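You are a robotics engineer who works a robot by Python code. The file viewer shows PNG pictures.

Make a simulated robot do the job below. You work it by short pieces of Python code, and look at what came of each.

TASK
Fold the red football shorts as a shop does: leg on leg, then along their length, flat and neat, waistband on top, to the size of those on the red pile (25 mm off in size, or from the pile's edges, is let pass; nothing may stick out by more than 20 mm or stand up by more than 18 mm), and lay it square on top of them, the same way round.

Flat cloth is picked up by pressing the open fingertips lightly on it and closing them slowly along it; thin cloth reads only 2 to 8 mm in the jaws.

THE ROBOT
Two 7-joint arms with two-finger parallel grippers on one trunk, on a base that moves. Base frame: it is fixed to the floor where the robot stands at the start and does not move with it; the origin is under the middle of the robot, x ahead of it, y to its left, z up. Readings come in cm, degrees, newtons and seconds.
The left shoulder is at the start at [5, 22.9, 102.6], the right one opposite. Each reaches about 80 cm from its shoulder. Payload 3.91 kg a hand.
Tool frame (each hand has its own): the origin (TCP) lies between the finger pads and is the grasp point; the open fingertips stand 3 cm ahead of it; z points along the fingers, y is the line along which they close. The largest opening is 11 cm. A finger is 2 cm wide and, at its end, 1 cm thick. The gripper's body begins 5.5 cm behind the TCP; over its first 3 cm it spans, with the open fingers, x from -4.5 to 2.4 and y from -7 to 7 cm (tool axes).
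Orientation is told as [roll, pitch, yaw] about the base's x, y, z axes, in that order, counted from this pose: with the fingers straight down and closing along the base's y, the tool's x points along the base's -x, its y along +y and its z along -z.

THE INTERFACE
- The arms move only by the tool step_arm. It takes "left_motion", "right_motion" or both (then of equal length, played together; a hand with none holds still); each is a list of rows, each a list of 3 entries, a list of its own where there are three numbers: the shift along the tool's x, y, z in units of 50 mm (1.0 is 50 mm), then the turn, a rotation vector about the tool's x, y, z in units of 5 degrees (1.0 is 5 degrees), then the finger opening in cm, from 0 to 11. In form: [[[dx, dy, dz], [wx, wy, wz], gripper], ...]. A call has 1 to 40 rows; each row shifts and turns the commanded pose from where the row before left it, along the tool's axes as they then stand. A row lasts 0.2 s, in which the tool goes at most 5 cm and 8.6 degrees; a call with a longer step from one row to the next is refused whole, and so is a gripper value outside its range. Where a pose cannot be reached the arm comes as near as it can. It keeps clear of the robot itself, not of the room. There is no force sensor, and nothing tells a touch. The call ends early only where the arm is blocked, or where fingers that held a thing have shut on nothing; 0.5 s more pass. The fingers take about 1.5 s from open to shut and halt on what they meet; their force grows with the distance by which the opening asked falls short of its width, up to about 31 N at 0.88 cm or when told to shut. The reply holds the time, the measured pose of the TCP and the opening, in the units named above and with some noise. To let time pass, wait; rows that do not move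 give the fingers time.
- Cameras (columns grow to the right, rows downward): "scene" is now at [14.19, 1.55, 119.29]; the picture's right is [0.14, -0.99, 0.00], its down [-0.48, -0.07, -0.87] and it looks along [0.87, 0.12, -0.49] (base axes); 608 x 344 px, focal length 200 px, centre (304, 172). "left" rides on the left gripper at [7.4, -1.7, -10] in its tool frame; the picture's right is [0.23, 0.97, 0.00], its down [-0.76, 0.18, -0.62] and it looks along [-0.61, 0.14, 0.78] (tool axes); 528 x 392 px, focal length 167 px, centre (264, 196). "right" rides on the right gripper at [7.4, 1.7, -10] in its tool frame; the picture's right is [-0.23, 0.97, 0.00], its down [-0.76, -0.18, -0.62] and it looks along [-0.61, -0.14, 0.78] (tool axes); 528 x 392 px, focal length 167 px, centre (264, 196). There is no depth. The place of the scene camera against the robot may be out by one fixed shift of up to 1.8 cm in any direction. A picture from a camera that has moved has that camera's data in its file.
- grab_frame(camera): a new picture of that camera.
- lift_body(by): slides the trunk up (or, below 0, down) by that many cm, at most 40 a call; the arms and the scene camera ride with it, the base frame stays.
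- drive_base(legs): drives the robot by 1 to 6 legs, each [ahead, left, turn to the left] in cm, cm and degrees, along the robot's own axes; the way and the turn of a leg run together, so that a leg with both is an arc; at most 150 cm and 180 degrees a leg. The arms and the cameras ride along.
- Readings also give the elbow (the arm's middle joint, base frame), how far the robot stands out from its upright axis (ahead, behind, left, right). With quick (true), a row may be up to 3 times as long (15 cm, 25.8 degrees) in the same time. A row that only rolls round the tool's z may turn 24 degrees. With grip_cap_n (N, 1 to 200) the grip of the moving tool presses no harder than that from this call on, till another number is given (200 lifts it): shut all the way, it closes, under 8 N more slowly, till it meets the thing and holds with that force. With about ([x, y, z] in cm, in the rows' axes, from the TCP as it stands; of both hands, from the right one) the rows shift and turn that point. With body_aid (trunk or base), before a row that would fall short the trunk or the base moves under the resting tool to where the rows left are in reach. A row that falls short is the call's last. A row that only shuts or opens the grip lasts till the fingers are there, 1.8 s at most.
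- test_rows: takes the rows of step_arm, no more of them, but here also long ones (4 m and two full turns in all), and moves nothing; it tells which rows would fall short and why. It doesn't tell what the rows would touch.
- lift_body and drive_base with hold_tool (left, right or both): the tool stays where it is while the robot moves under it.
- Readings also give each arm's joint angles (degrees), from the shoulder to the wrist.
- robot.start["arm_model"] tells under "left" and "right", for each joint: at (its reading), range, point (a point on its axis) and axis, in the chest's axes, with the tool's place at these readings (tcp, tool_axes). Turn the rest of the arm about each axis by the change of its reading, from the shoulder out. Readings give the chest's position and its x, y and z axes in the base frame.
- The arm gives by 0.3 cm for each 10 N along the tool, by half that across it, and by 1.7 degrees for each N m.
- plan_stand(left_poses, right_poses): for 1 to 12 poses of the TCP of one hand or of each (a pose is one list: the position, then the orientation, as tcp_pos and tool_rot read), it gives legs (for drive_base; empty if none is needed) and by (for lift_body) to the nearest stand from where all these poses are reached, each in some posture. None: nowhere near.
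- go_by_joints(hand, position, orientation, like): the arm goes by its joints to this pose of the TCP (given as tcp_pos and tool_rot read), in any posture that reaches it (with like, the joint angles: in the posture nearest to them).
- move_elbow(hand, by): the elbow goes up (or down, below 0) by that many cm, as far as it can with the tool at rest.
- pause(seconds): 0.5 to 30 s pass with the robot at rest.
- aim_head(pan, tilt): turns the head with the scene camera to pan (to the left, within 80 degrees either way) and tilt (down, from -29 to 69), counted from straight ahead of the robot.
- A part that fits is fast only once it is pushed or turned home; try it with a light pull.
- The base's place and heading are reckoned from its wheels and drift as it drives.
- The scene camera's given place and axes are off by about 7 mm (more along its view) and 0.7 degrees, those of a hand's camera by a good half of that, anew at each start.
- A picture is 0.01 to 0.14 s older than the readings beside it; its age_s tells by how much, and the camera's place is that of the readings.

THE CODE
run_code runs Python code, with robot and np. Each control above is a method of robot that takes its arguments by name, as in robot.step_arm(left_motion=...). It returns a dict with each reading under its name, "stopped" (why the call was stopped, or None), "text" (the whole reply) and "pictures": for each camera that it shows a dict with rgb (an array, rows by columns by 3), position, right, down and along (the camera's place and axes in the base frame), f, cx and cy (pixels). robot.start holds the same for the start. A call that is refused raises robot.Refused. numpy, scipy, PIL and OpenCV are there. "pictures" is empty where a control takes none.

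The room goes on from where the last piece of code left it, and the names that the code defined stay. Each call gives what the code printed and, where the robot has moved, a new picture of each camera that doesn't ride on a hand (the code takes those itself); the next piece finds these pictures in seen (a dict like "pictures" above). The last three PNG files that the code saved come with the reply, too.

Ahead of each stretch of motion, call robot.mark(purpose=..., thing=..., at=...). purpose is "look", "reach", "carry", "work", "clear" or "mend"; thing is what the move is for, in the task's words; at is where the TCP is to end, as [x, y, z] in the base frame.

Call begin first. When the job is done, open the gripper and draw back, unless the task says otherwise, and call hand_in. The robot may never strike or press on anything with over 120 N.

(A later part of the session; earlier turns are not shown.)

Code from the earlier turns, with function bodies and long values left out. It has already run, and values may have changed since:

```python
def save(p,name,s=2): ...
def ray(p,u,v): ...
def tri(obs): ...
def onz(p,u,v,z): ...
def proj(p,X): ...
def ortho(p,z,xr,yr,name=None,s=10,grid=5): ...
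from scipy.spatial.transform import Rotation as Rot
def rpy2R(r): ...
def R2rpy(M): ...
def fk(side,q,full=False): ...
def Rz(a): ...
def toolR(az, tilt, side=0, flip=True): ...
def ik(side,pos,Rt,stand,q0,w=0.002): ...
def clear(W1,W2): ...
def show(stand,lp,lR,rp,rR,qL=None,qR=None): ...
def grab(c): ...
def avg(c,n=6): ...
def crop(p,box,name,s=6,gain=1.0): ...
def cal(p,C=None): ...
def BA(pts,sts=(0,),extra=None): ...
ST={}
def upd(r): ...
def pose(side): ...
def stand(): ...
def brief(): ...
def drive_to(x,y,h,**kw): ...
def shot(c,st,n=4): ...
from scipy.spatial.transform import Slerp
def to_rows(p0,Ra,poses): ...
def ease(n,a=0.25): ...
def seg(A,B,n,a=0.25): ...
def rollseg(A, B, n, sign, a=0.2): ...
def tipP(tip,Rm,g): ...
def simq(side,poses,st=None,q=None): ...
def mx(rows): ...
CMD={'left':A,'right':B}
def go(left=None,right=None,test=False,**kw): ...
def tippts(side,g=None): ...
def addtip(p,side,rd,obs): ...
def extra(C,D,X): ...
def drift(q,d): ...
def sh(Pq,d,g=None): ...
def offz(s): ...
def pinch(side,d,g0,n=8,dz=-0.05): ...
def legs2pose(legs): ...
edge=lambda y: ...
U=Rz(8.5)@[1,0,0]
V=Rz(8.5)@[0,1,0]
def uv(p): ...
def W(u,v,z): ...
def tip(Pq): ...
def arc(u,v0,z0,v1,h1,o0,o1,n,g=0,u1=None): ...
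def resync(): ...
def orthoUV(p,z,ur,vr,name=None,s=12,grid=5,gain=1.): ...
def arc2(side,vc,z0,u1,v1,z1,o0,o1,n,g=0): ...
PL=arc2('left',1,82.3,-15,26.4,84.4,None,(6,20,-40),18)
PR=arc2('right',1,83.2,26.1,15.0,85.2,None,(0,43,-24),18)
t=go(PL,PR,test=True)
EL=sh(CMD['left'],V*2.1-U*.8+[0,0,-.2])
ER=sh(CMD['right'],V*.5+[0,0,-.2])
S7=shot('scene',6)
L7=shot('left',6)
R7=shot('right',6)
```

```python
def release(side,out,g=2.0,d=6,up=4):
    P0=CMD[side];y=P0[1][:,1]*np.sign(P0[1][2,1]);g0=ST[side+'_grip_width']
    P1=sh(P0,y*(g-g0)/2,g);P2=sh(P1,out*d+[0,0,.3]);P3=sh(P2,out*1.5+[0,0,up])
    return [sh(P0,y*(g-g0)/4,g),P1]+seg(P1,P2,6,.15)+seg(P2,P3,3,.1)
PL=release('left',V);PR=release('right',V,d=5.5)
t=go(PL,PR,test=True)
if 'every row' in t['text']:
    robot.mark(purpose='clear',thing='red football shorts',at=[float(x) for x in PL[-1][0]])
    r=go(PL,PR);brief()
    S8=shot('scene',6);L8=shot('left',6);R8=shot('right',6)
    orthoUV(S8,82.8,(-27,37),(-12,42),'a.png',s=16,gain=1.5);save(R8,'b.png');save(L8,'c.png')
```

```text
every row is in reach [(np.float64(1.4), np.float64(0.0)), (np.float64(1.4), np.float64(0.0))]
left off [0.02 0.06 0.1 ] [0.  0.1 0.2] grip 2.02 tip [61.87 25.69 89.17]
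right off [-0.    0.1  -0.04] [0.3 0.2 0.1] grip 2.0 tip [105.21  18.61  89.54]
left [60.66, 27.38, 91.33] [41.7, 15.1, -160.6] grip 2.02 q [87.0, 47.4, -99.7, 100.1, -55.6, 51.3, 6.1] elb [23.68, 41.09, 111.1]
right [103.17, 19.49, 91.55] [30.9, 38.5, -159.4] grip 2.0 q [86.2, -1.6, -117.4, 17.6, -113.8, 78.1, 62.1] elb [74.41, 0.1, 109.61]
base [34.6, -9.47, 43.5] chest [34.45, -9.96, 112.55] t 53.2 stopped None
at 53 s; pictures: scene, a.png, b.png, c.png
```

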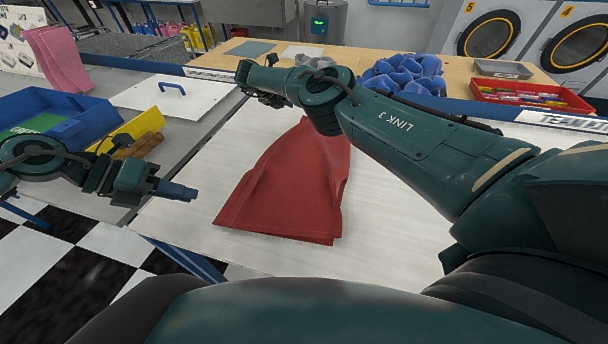

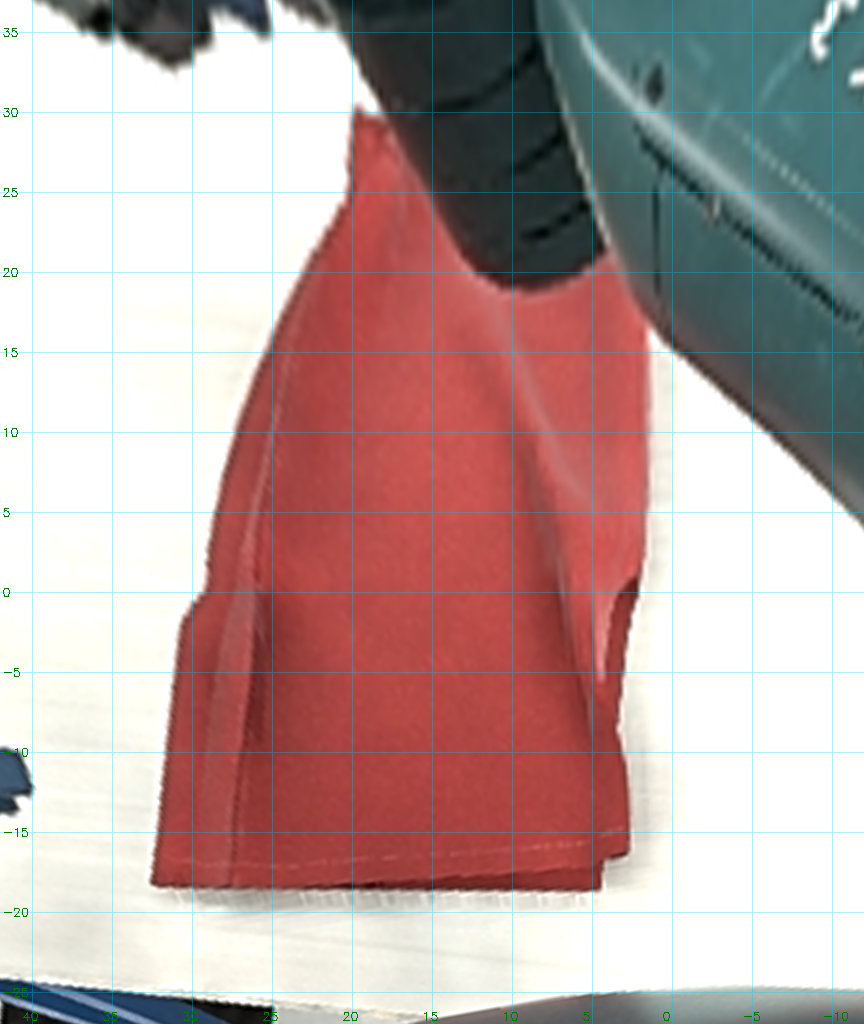

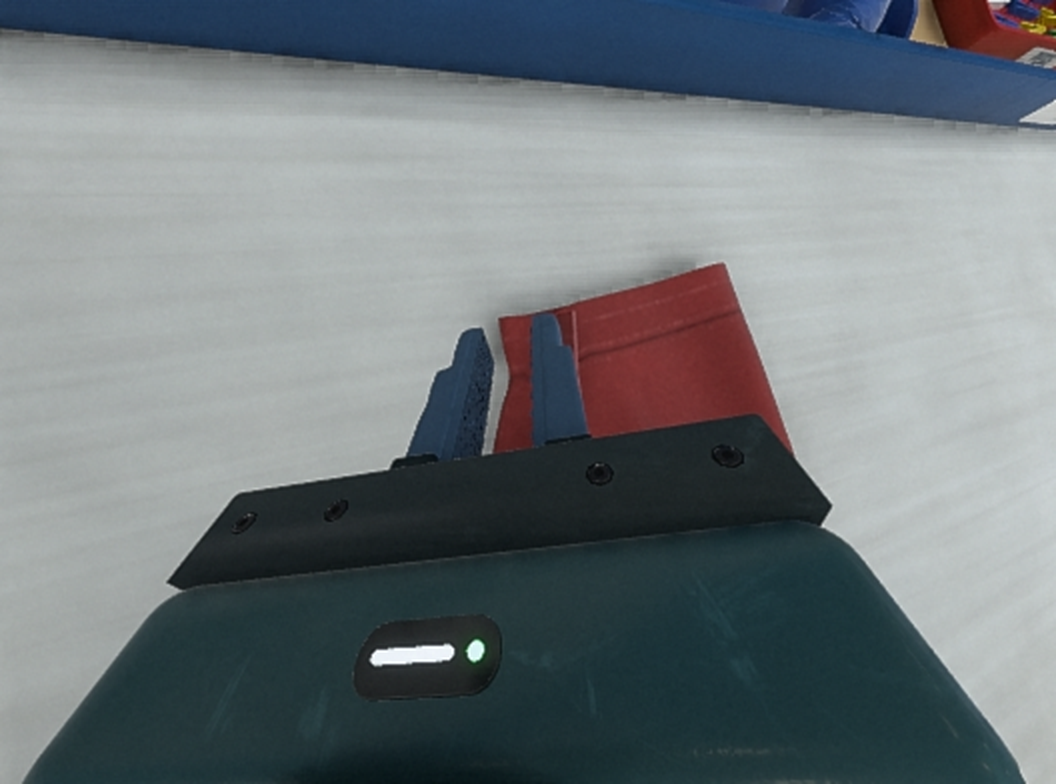

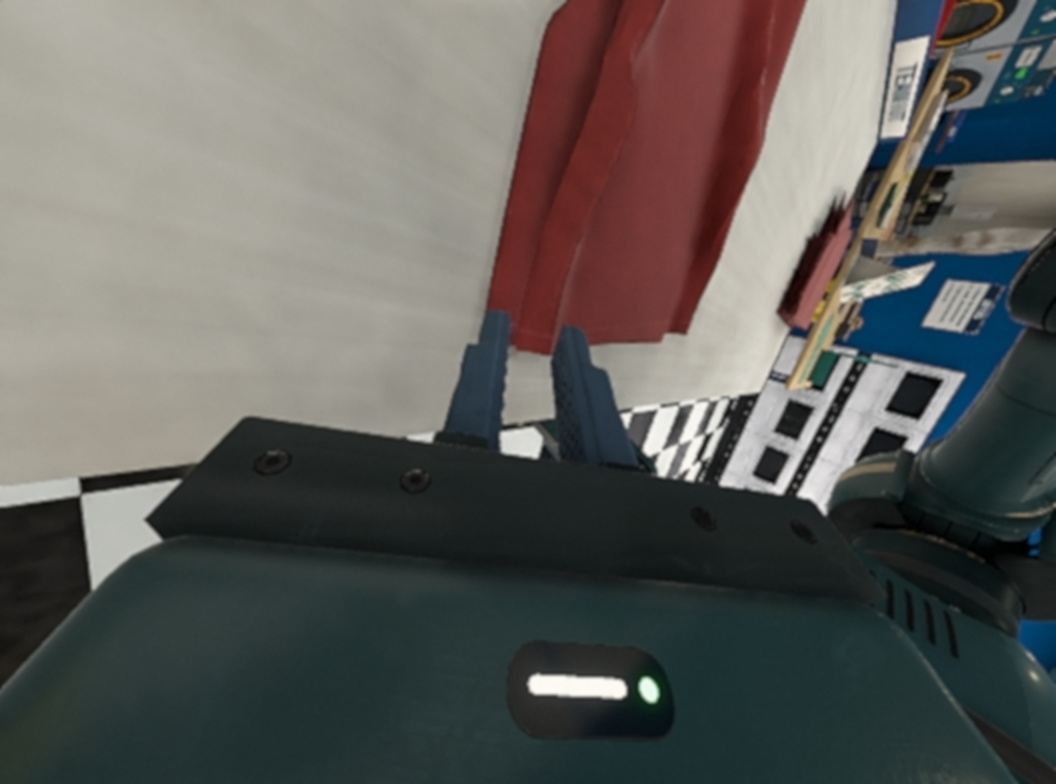

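```python
S8=shot('scene',6,8);L8=shot('left',6,8);R8=shot('right',6,8)
crop(S8,(205,105,365,255),'a.png',7,1.7);crop(L8,(220,0,420,190),'b.png',6,1.9);crop(R8,(220,120,410,235),'c.png',7,1.7)
```

```text
at 53 s; pictures: a.png, b.png, c.png
```

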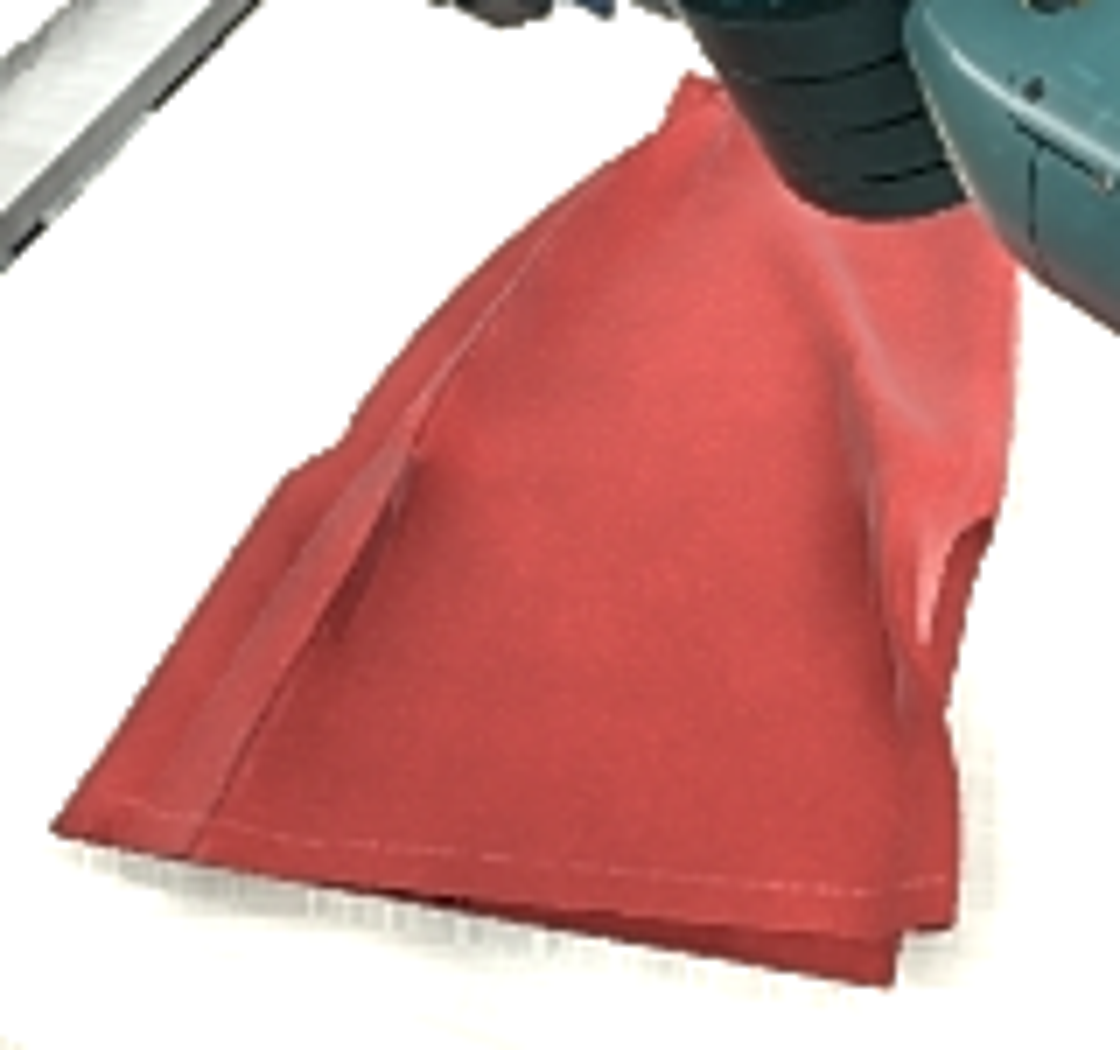

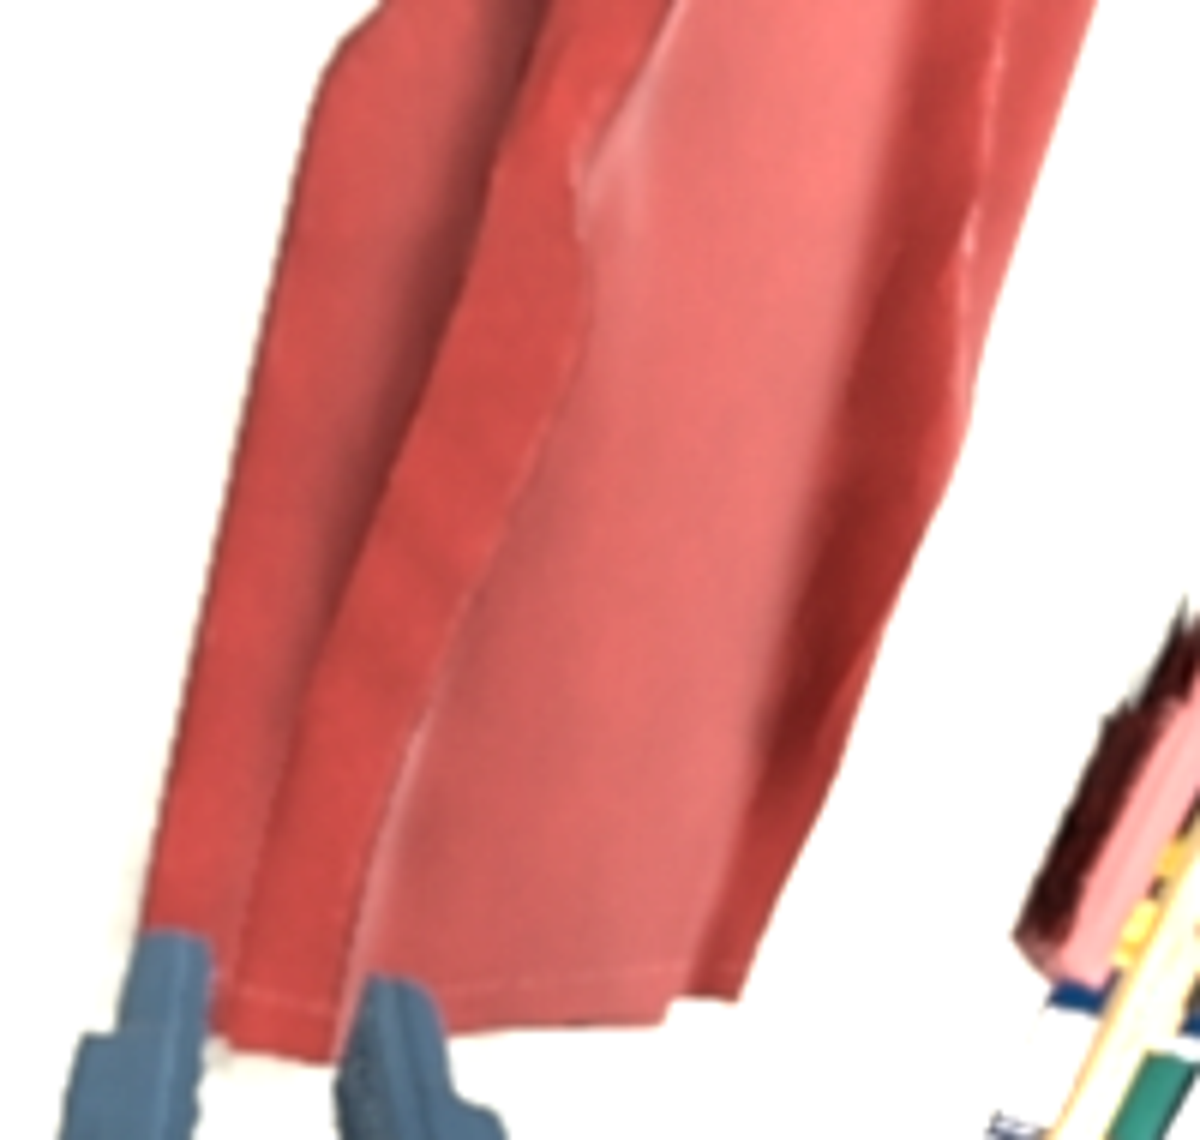

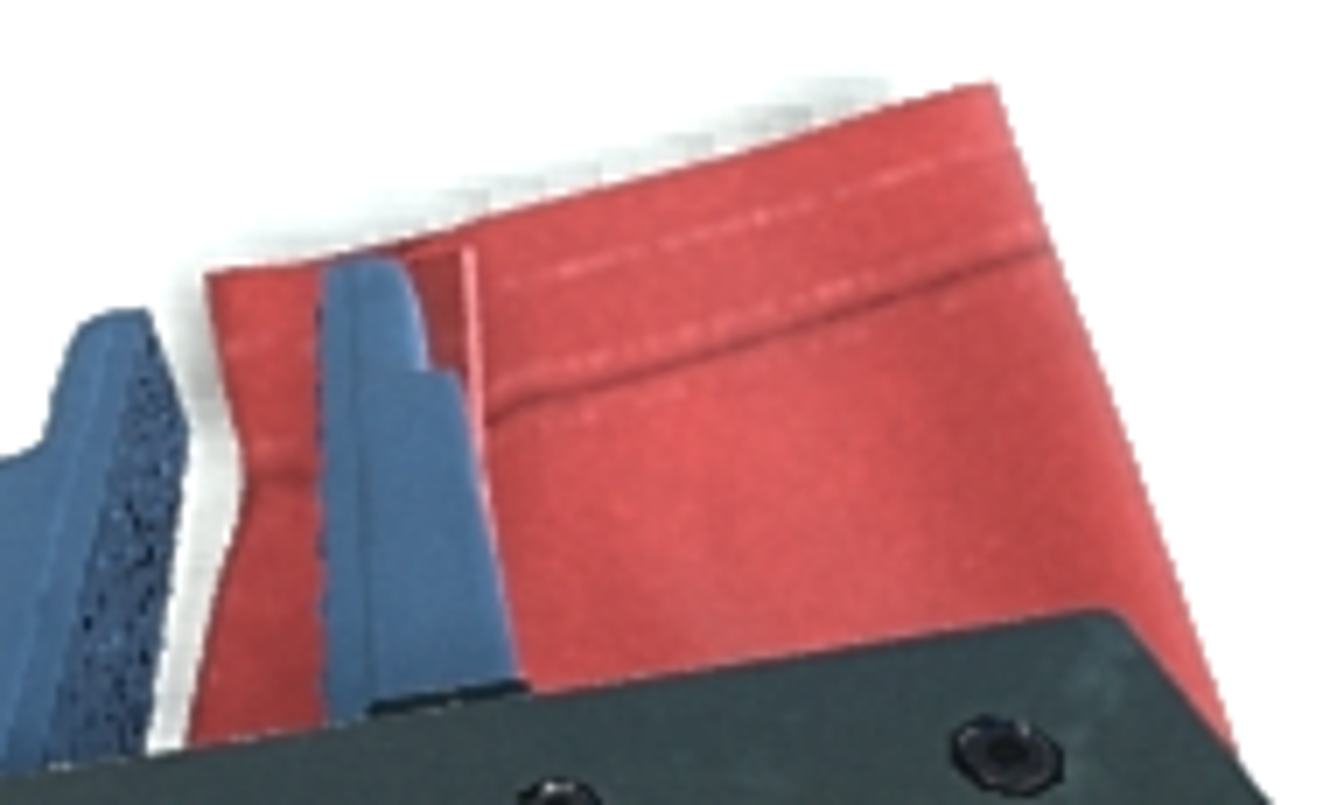

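```python
def T(*obs):
    x,e=tri([(cal(p),u,v) for p,u,v in obs]);return np.r_[uv(x),x[2]],e
print('seam at hem',T((S8,232.1,227.9),(L8,275.8,177)))
print('notch',T((S8,264.3,170),(L8,317.5,32.5)))
print('low notch bulge',T((S8,245.7,173),(L8,275,10)))
print('low inner hem',T((S8,332.3,246.3),(L8,330.8,170.5)))
print('up inner hem',T((S8,341.5,237.5),(L8,343,166.8)))
print('roll edge at hem',uv(onz(cal(L8),258.3,174.7,82.8)))
for z in(84,84.5,85,85.5):print('waist seam',z,uv(onz(cal(R8),286.9,155.4,z)))
print('low waist corner',T((R8,249.4,159),(S8,303.5,115.3)))
print('fold waist corner',uv(onz(cal(R8),362.3,131.7,83.8)))
```

```text
seam at hem (array([-18.61,  27.08,  83.63]), [0.18, 0.18])
notch (array([-0.73, 25.32, 83.95]), [0.06, 0.06])
low notch bulge (array([-1.23, 31.02, 82.26]), [0.17, 0.17])
low inner hem (array([-18.24,   4.45,  82.01]), [0.07, 0.07])
up inner hem (array([-16.79,   2.79,  83.97]), [0.06, 0.06])
roll edge at hem [-18.26  29.82]
waist seam 84 [28.06 15.94]
waist seam 84.5 [27.94 16.19]
waist seam 85 [27.81 16.45]
waist seam 85.5 [27.68 16.7 ]
low waist corner (array([29.24, 20.1 , 83.09]), [0.58, 0.58])
fold waist corner [28.95  2.59]
at 53 s; pictures: none, as the robot has not moved
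```

```python
RLw=toolR(92.5,12);RRw=toolR(77.5,12)
def via(A,B,n,lift,a=0.25):
    out=seg(A,B,n,a);s=ease(n,a)
    return [(p+np.array([0,0,lift*np.sin(np.pi*min(t,1))]),Rm,g) for (p,Rm,g),t in zip(out,s)]
EL=tipP(W(-7,22.3,83.9),RLw,11);ER=tipP(W(18.3,15.2,84.5),RRw,11)
PL=via(CMD['left'],EL,18,5);PR=via(CMD['right'],ER,18,5)
def low(Pq):
    p,Rm,g=Pq;return min((p+Rm@[x,s*(g/2+1),3])[2] for x in(-1,1) for s in(-1,1))
print(np.round([low(p) for p in PL],1),np.round([low(p) for p in PR],1))
t=go(PL+seg(EL,sh(EL,V*11-[0,0,1]),4),PR+seg(ER,sh(ER,V*10-[0,0,1]),4),test=True)
a=simq('left',PL);b=simq('right',PR);print([round(clear(x[2],y[2])) for x,y in zip(a,b)],a[-1][0].round(),b[-1][0].round())
```

```text
[87.6 87.8 88.1 88.6 89.1 89.5 89.7 89.8 89.6 89.2 88.6 87.8 86.9 85.8
 84.9 84.2 83.8 83.7] [88.2 88.4 88.8 89.3 89.8 90.2 90.4 90.4 90.2 89.8 89.2 88.4 87.4 86.3
 85.4 84.8 84.4 84.3]
every row is in reach [(np.float64(3.7), np.float64(6.7)), (np.float64(3.3), np.float64(5.9))]
[31, 31, 31, 31, 31, 31, 31, 31, 31, 30, 30, 29, 28, 27, 26, 25, 24, 24] [ 106.  -15. -123.   75.  -73.   68.  131.] [  90.   42. -103.   67.  -82.   66.  -10.]
at 53 s; pictures: scene
```

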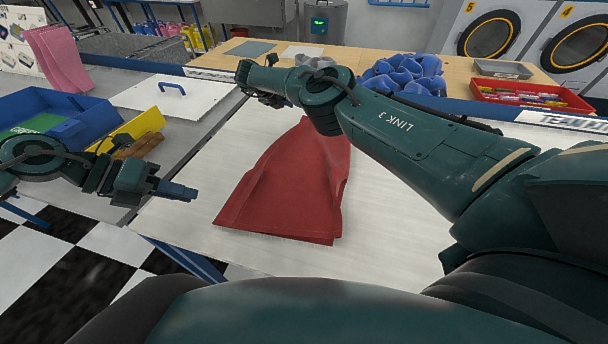

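```python
def arrive(A,B,n,lift,a=0.25,k=0.82):
    # lateral travel and turn finish early, the last part comes straight down
    s=ease(n,a);sl=Slerp([0,1],Rot.from_matrix([A[1],B[1]]));m=int(round(n*k));s2=np.r_[ease(m,a),np.ones(n-m)];out=[]
    for t,t2 in zip(s,s2):
        Rm=sl(min(t2,1)).as_matrix();p=tip(A)+(tip(B)-tip(A))*np.array([t2,t2,t])+[0,0,lift*np.sin(np.pi*min(t,1))]
        out.append(tipP(p,Rm,A[2]+(B[2]-A[2])*t2))
    return out
PL=arrive(CMD['left'],EL,20,4.5,k=.8);PR=arrive(CMD['right'],ER,20,4.5,k=.8)
t=go(PL,PR,test=True)
if 'every row' in t['text']:
    robot.mark(purpose='mend',thing='red football shorts, curled side edge',at=[float(x) for x in EL[0]])
    r=go(PL,PR);brief()
    L9=shot('left',6);R9=shot('right',6)
    crop(L9,(60,20,470,250),'a.png',3,1.7);crop(R9,(60,20,470,250),'b.png',3,1.7)
```

```text
every row is in reach [(np.float64(1.7), np.float64(7.6)), (np.float64(1.1), np.float64(6.6))]
left off [0.05 0.09 0.06] [-0.1 -0.   0.3] grip 10.9 tip [72.56 14.14 83.95]
right off [0.1  0.06 0.03] [-0.  -0.2 -0.1] grip 10.92 tip [98.7  10.83 84.53]
left [72.59, 13.52, 86.89] [0.0, 11.9, -87.2] grip 10.9 q [101.7, -13.0, -118.4, 74.3, -78.4, 72.1, 132.2] elb [49.49, 24.1, 117.8]
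right [98.55, 10.22, 87.46] [0.2, 12.0, -102.6] grip 10.92 q [90.6, 41.6, -104.5, 66.7, -81.9, 65.4, -10.1] elb [84.81, -20.1, 112.39]
base [34.6, -9.47, 43.5] chest [34.46, -9.97, 112.68] t 57.5 stopped None
at 58 s; pictures: scene, a.png, b.png
```

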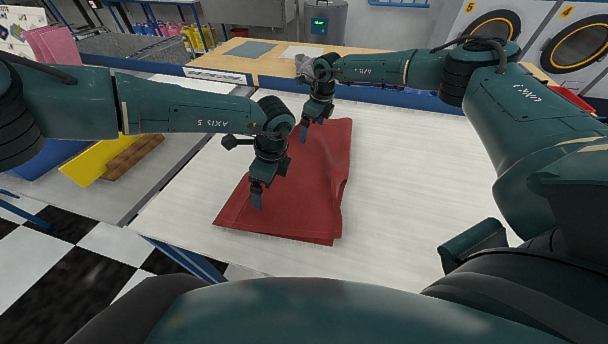

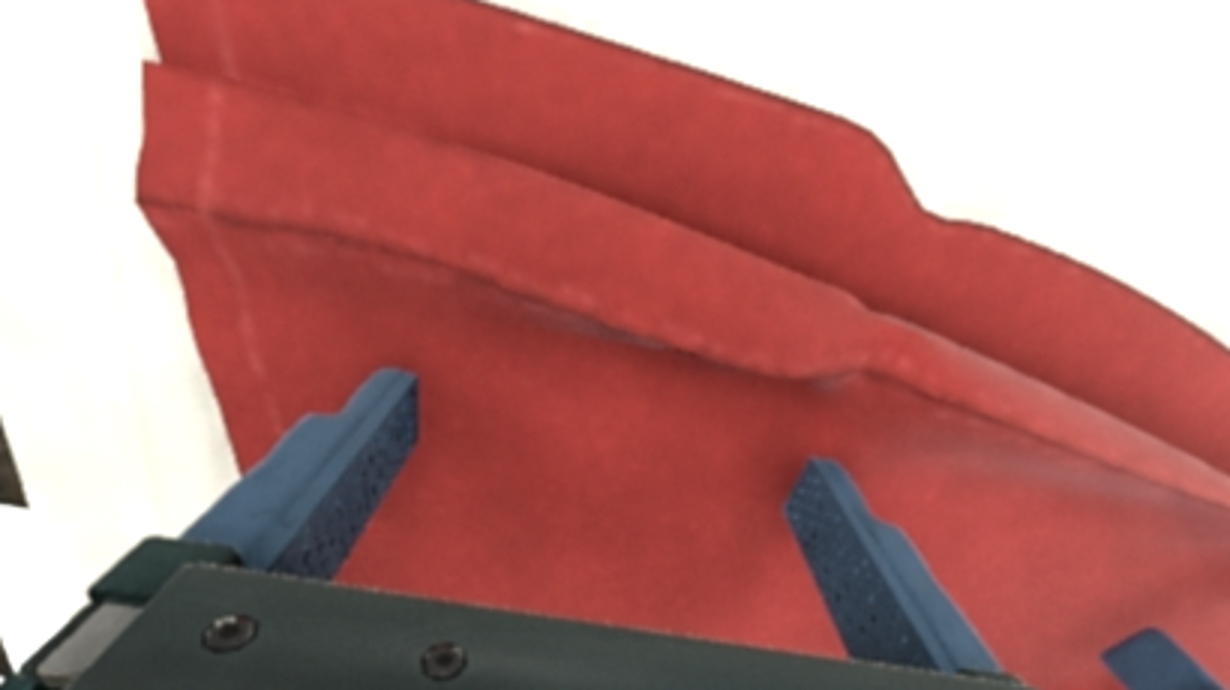

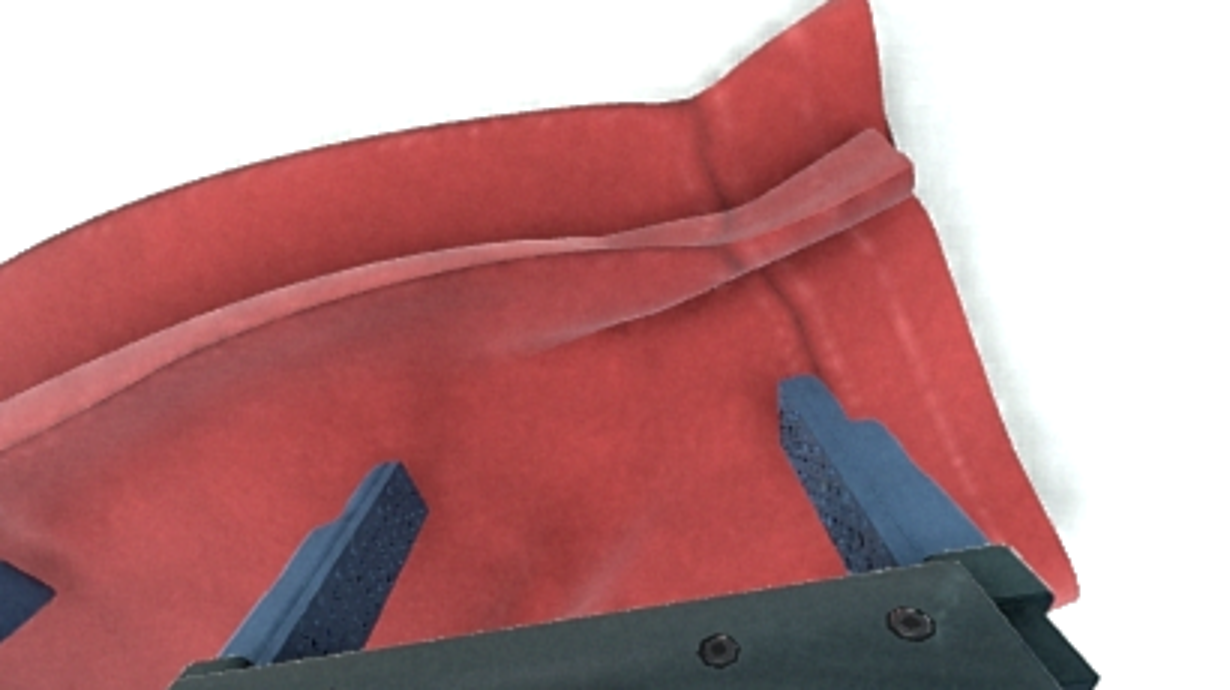

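```python
def touch(sides,first=0.6,step=0.3,nmax=6,thr=0.12):
    b={s:offz(s) for s in sides};act=list(sides)
    for i in range(nmax):
        d=first if i==0 else step
        go(**{s:[sh(CMD[s],[0,0,-d])] for s in act})
        act=[s for s in act if offz(s)-min(b[s],0.06)<thr]
        if not act:break
    return {s:low((*pose(s),CMD[s][2])) for s in sides}
h=touch(['left','right'],first=1.0);print(h)
L9=shot('left',6);R9=shot('right',6)
crop(L9,(60,20,470,250),'a.png',3,1.7);crop(R9,(60,20,470,250),'b.png',3,1.7)
```

```text
left off [0.01 0.03 0.01] [-0.   0.1  0.2] grip 10.9 tip [72.52 14.08 82.91]
right off [ 0.04  0.04 -0.04] [-0.  -0.2 -0.1] grip 10.92 tip [98.64 10.81 83.46]
left off [0.03 0.03 0.07] [-0.   0.1  0.2] grip 10.9 tip [72.54 14.08 82.67]
right off [0.03 0.05 0.07] [-0.  -0.2 -0.1] grip 10.92 tip [98.63 10.82 83.27]
left off [0.01 0.03 0.19] [ 0.  -0.1  0.3] grip 10.9 tip [72.52 14.08 82.49]
right off [-0.01  0.04  0.19] [ 0.1 -0.2 -0.1] grip 10.92 tip [98.59 10.81 83.09]
{'left': np.float64(82.2665532494933), 'right': np.float64(82.85486444493598)}
at 59 s; pictures: scene, a.png, b.png
```

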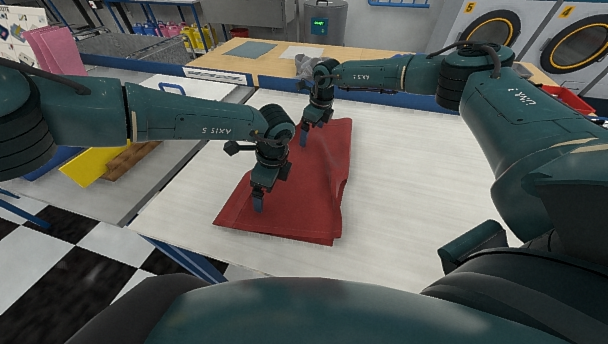

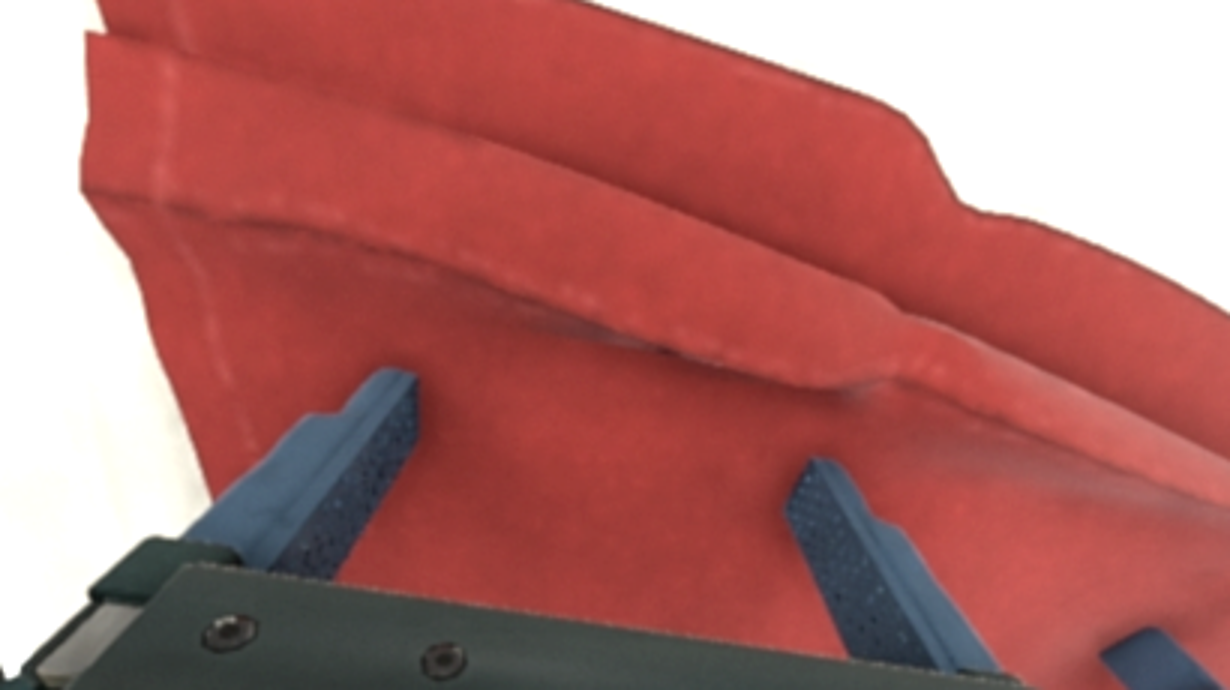

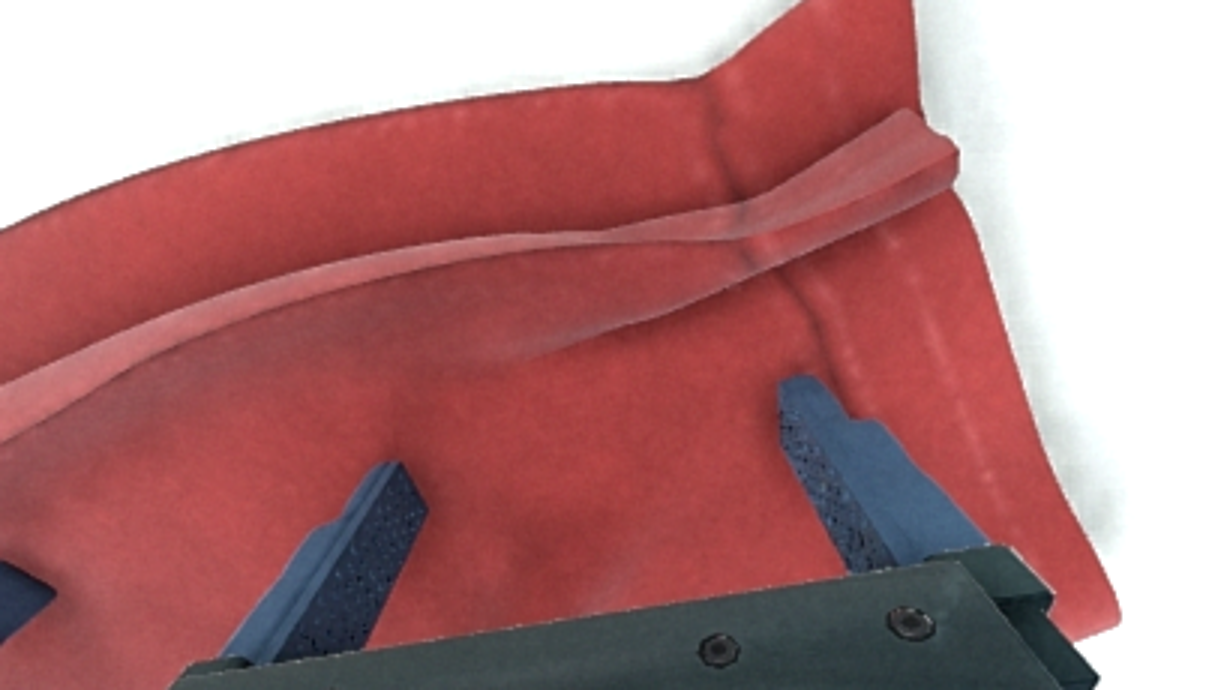

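```python
robot.mark(purpose='mend',thing='red football shorts, brush the side edge flat',at=[float(x) for x in CMD['left'][0]+V*10])
l1=sh(CMD['left'],[0,0,.6]);r1=sh(CMD['right'],[0,0,.6])
dR=V*.98+U*.2
r=go([l1]+seg(l1,sh(l1,V*6),8,.15),[r1]+seg(r1,sh(r1,dR*5.5),8,.15))
L9=shot('left',6);R9=shot('right',6);S9=shot('scene',6)
crop(L9,(60,20,470,250),'a.png',3,1.7);crop(R9,(60,20,470,250),'b.png',3,1.7);orthoUV(S9,82.8,(-27,37),(-12,42),'c.png',s=16,gain=1.5);
```

```text
left off [0.03 0.06 0.05] [-0.   0.1  0.2] grip 10.9 tip [71.65 20.04 82.95]
right off [-0.01  0.06 -0.01] [-0.  -0.1 -0.1] grip 10.92 tip [98.87 16.32 83.49]
at 61 s; pictures: scene, a.png, b.png, c.png
```

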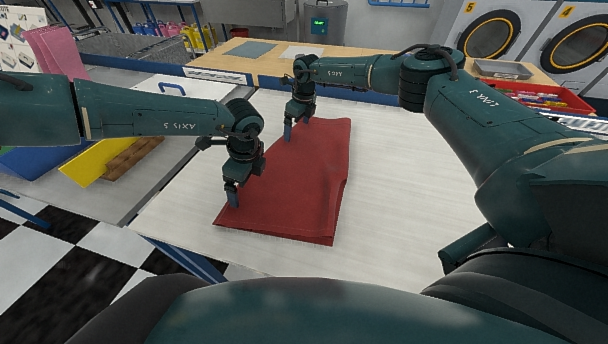

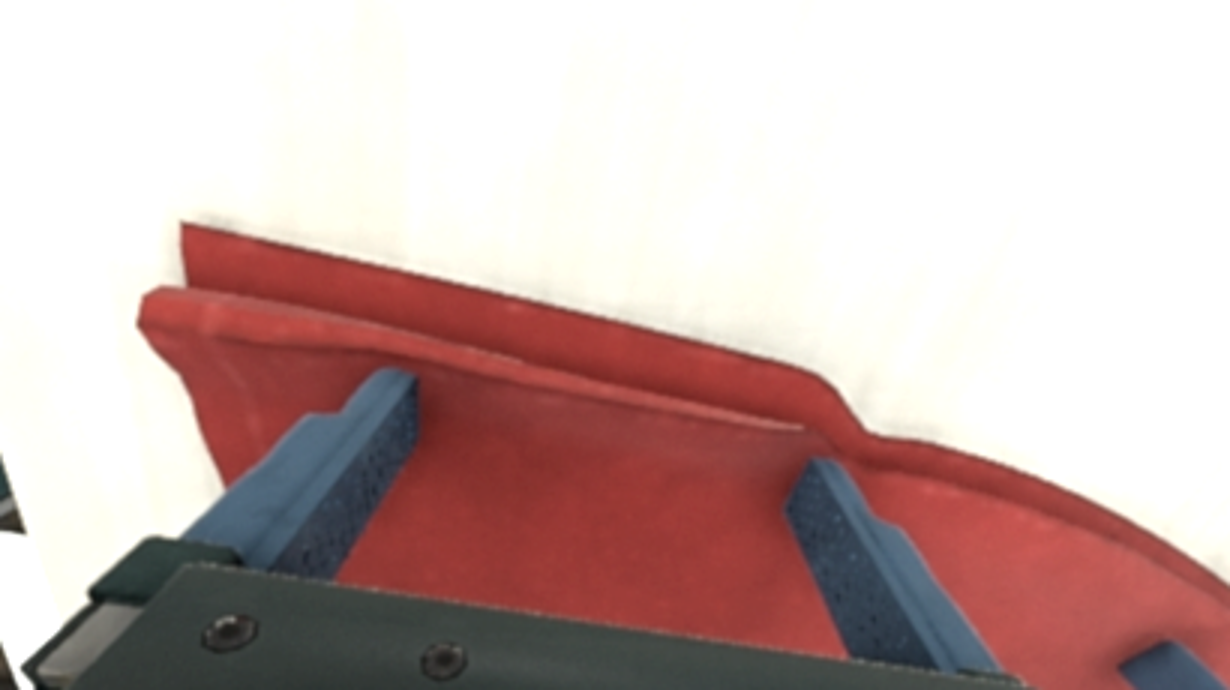

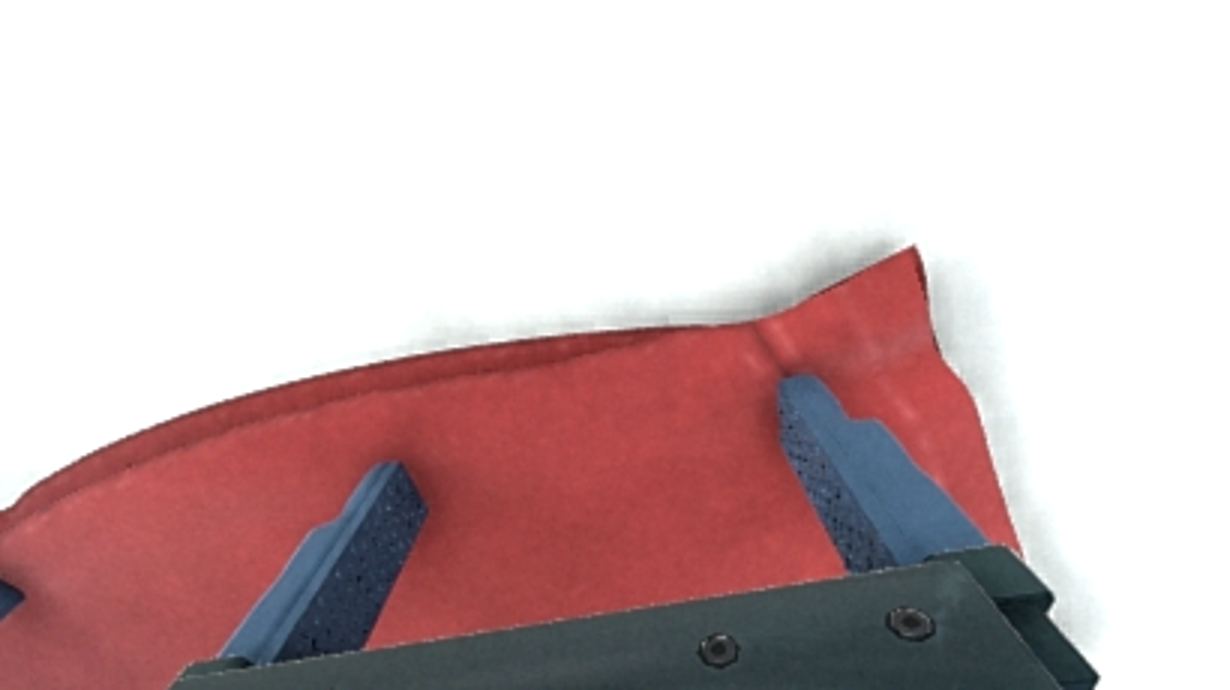

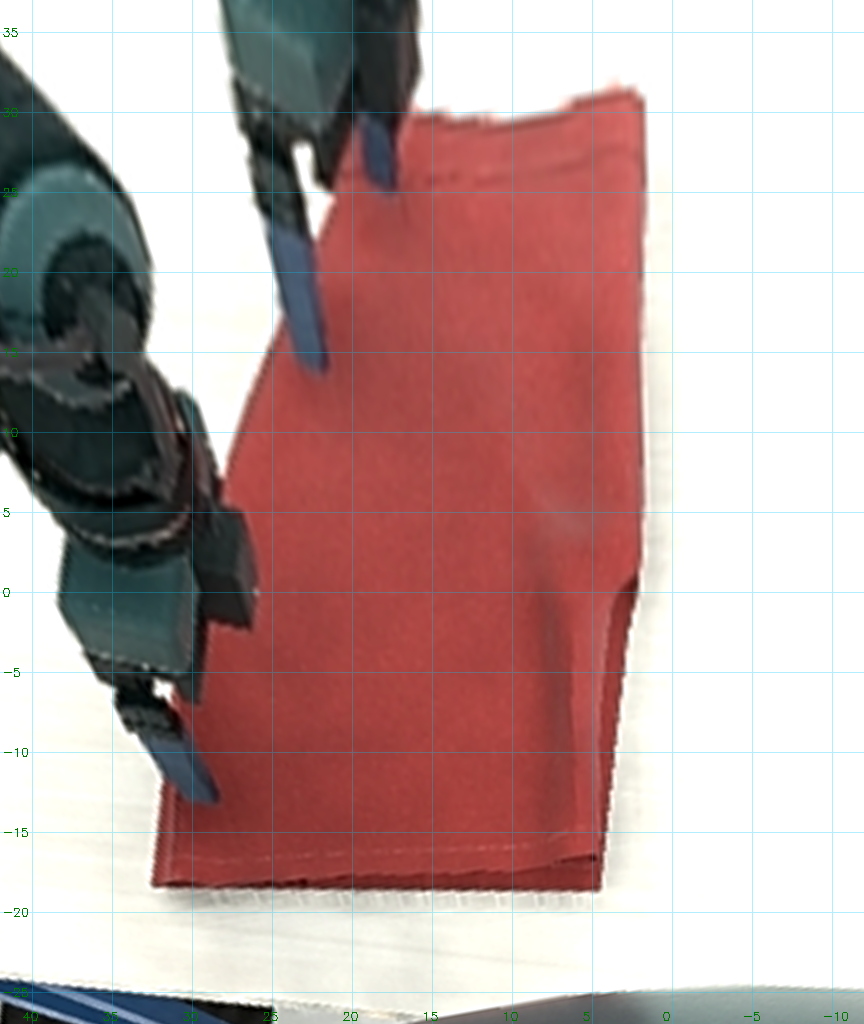

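```python
r=go(seg(CMD['left'],sh(CMD['left'],V*3-U*.5),5,.15),seg(CMD['right'],sh(CMD['right'],dR*1.6),5,.15))
L9=shot('left',6);R9=shot('right',6);S9=shot('scene',6)
crop(L9,(60,20,470,250),'a.png',3,1.7);crop(R9,(60,20,470,250),'b.png',3,1.7);orthoUV(S9,82.8,(-27,37),(-12,42),'c.png',s=16,gain=1.5);
```

```text
left off [-0.01  0.03  0.04] [-0.   0.1  0.2] grip 10.9 tip [70.67 22.9  82.94]
right off [0.07 0.06 0.03] [ 0.1 -0.1 -0.1] grip 10.92 tip [99.03 17.92 83.53]
at 63 s; pictures: scene, a.png, b.png, c.png
```

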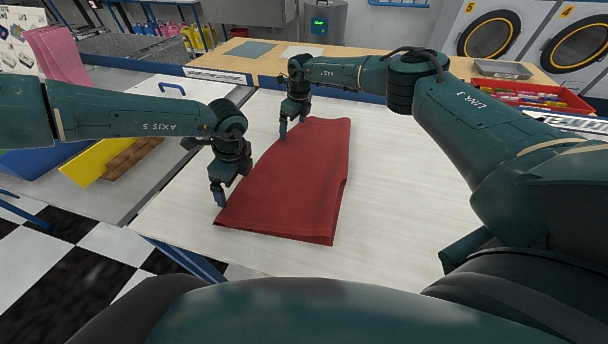

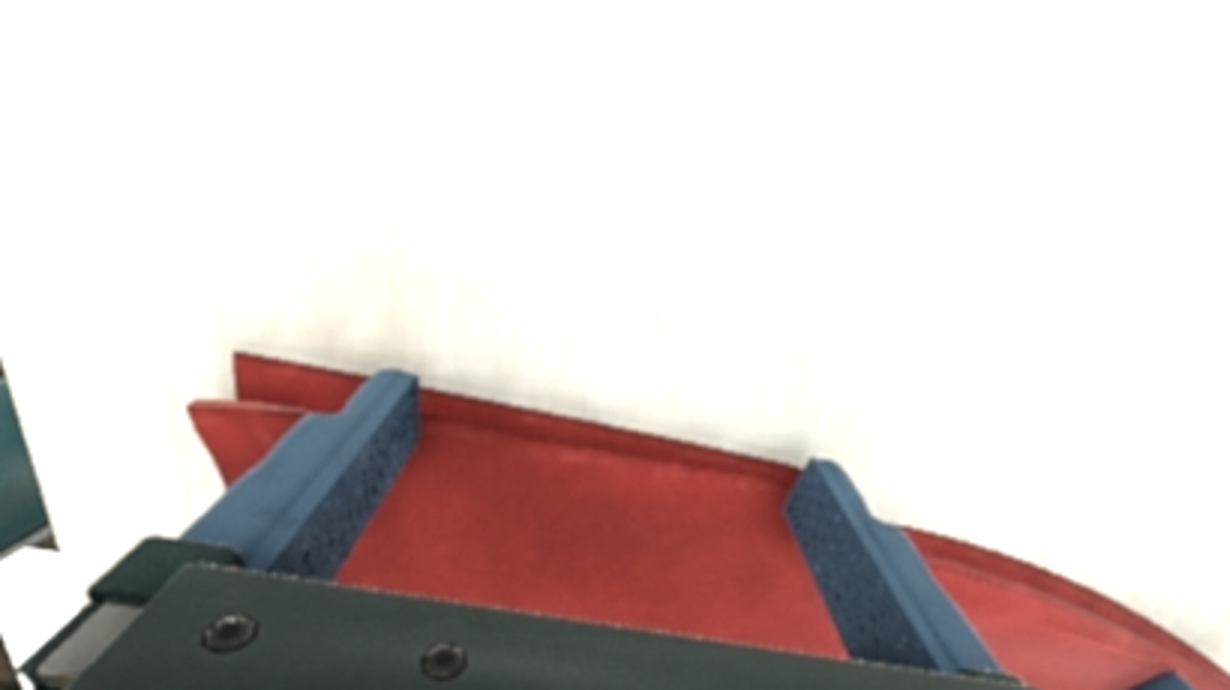

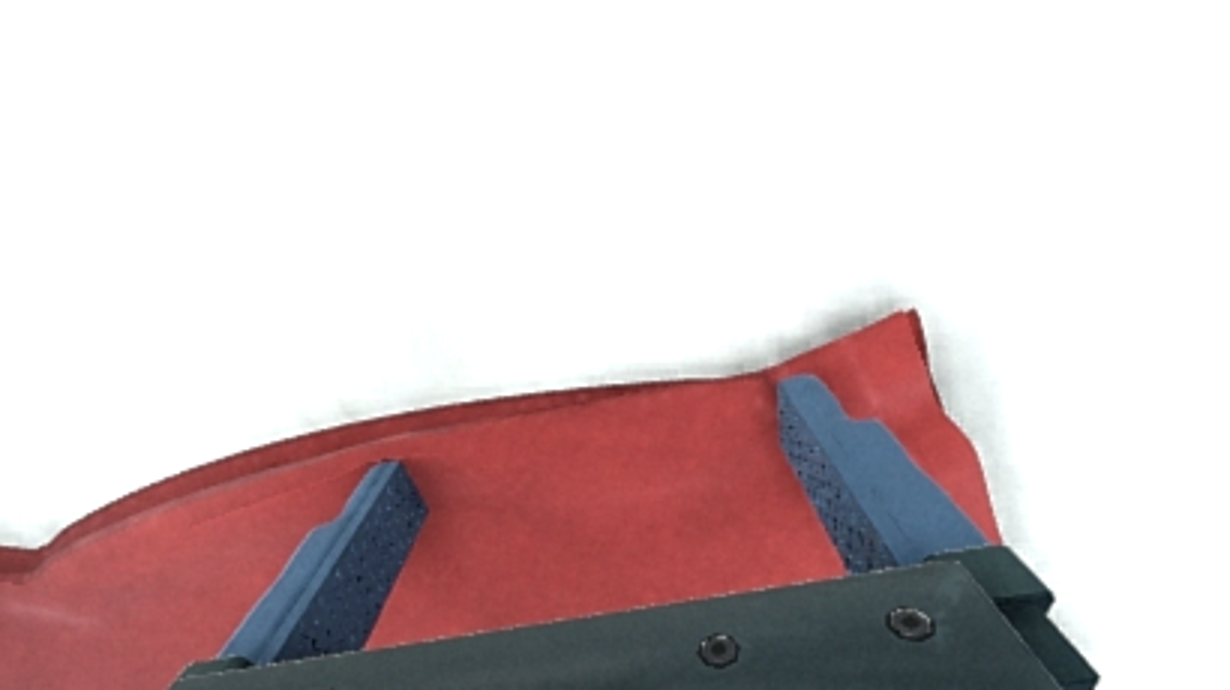

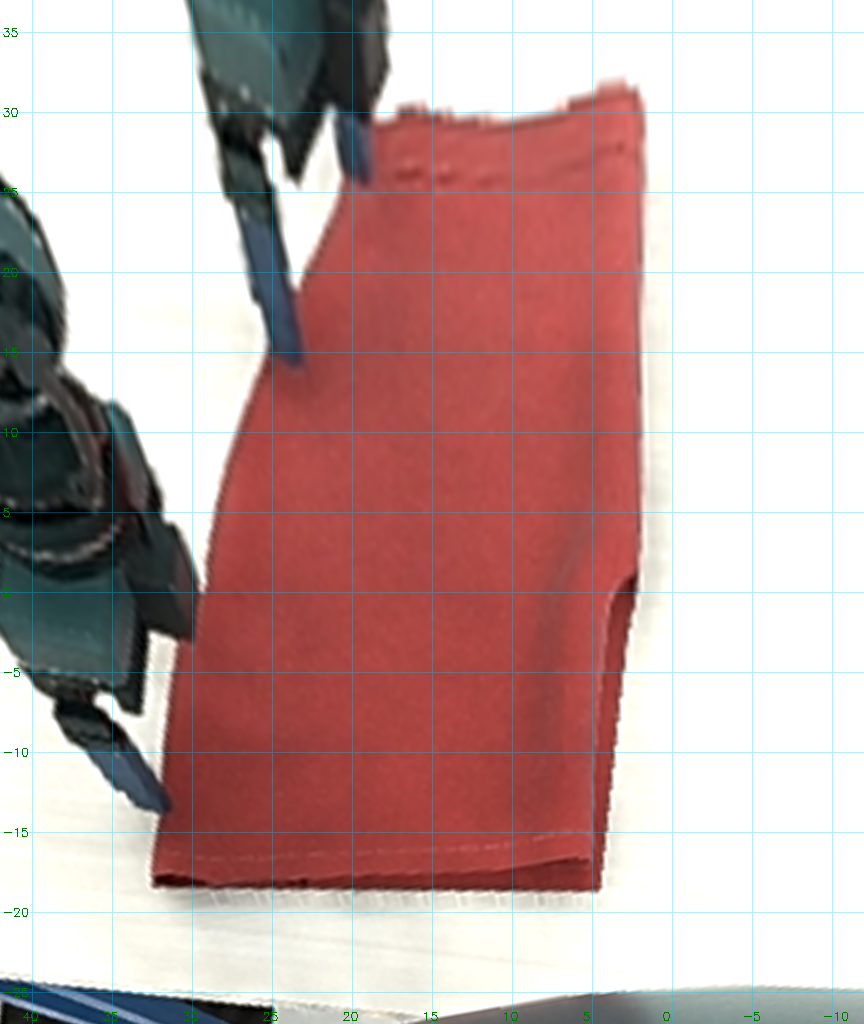

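```python
l1=sh(CMD['left'],V*1.5+[0,0,.3]);r1=sh(CMD['right'],dR*1.2+[0,0,.3])
l2=tipP(tip(l1)+[2,4,11],toolR(60,22),7);r2=tipP(tip(r1)+[-1,1,11],toolR(72,28),7)
PL=seg(CMD['left'],l1,2,0)+seg(l1,l2,8,.2);PR=seg(CMD['right'],r1,2,0)+seg(r1,r2,8,.2)
t=go(PL,PR,test=True)
if 'every row' in t['text']:
    robot.mark(purpose='clear',thing='red football shorts',at=[float(x) for x in l2[0]])
    r=go(PL,PR)
    S10=shot('scene',6);L10=shot('left',6);R10=shot('right',6)
    orthoUV(S10,82.8,(-27,37),(-12,42),'a.png',s=16,gain=1.5)
    robot.mark(purpose='reach',thing='red football shorts, waistband',at=[103,-10,97])
    r=drive_to(37.3,-3,8.5);print(r['stopped']);resync()
    r=upd(robot.aim_head(pan=0,tilt=48));brief()
    S11=shot('scene',11);L11=shot('left',11);R11=shot('right',11)
    save(L11,'b.png');save(R11,'c.png')
```

```text
every row is in reach [(np.float64(1.8), np.float64(5.2)), (np.float64(1.7), np.float64(2.6))]
left off [-0.01  0.04  0.05] [-0.  -0.2 -0.1] grip 6.9 tip [72.46 28.4  94.25]
right off [ 0.08  0.1  -0.02] [0.  0.  0.2] grip 7.16 tip [98.1  20.16 94.78]
None
left [89.29, 6.17, 97.02] [0.1, 22.0, -154.4] grip 6.9 q [113.5, 7.0, -117.4, 85.7, -86.6, 69.1, 92.8] elb [66.58, 26.5, 124.21]
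right [105.67, -15.48, 97.42] [0.0, 28.0, -142.2] grip 7.16 q [97.6, 37.2, -100.9, 67.4, -82.4, 58.6, 1.0] elb [74.0, -38.1, 115.68]
base [37.42, -3.4, 9.3] chest [37.26, -3.45, 112.67] t 69.2 stopped None
at 69 s; pictures: scene, a.png, b.png, c.png
```

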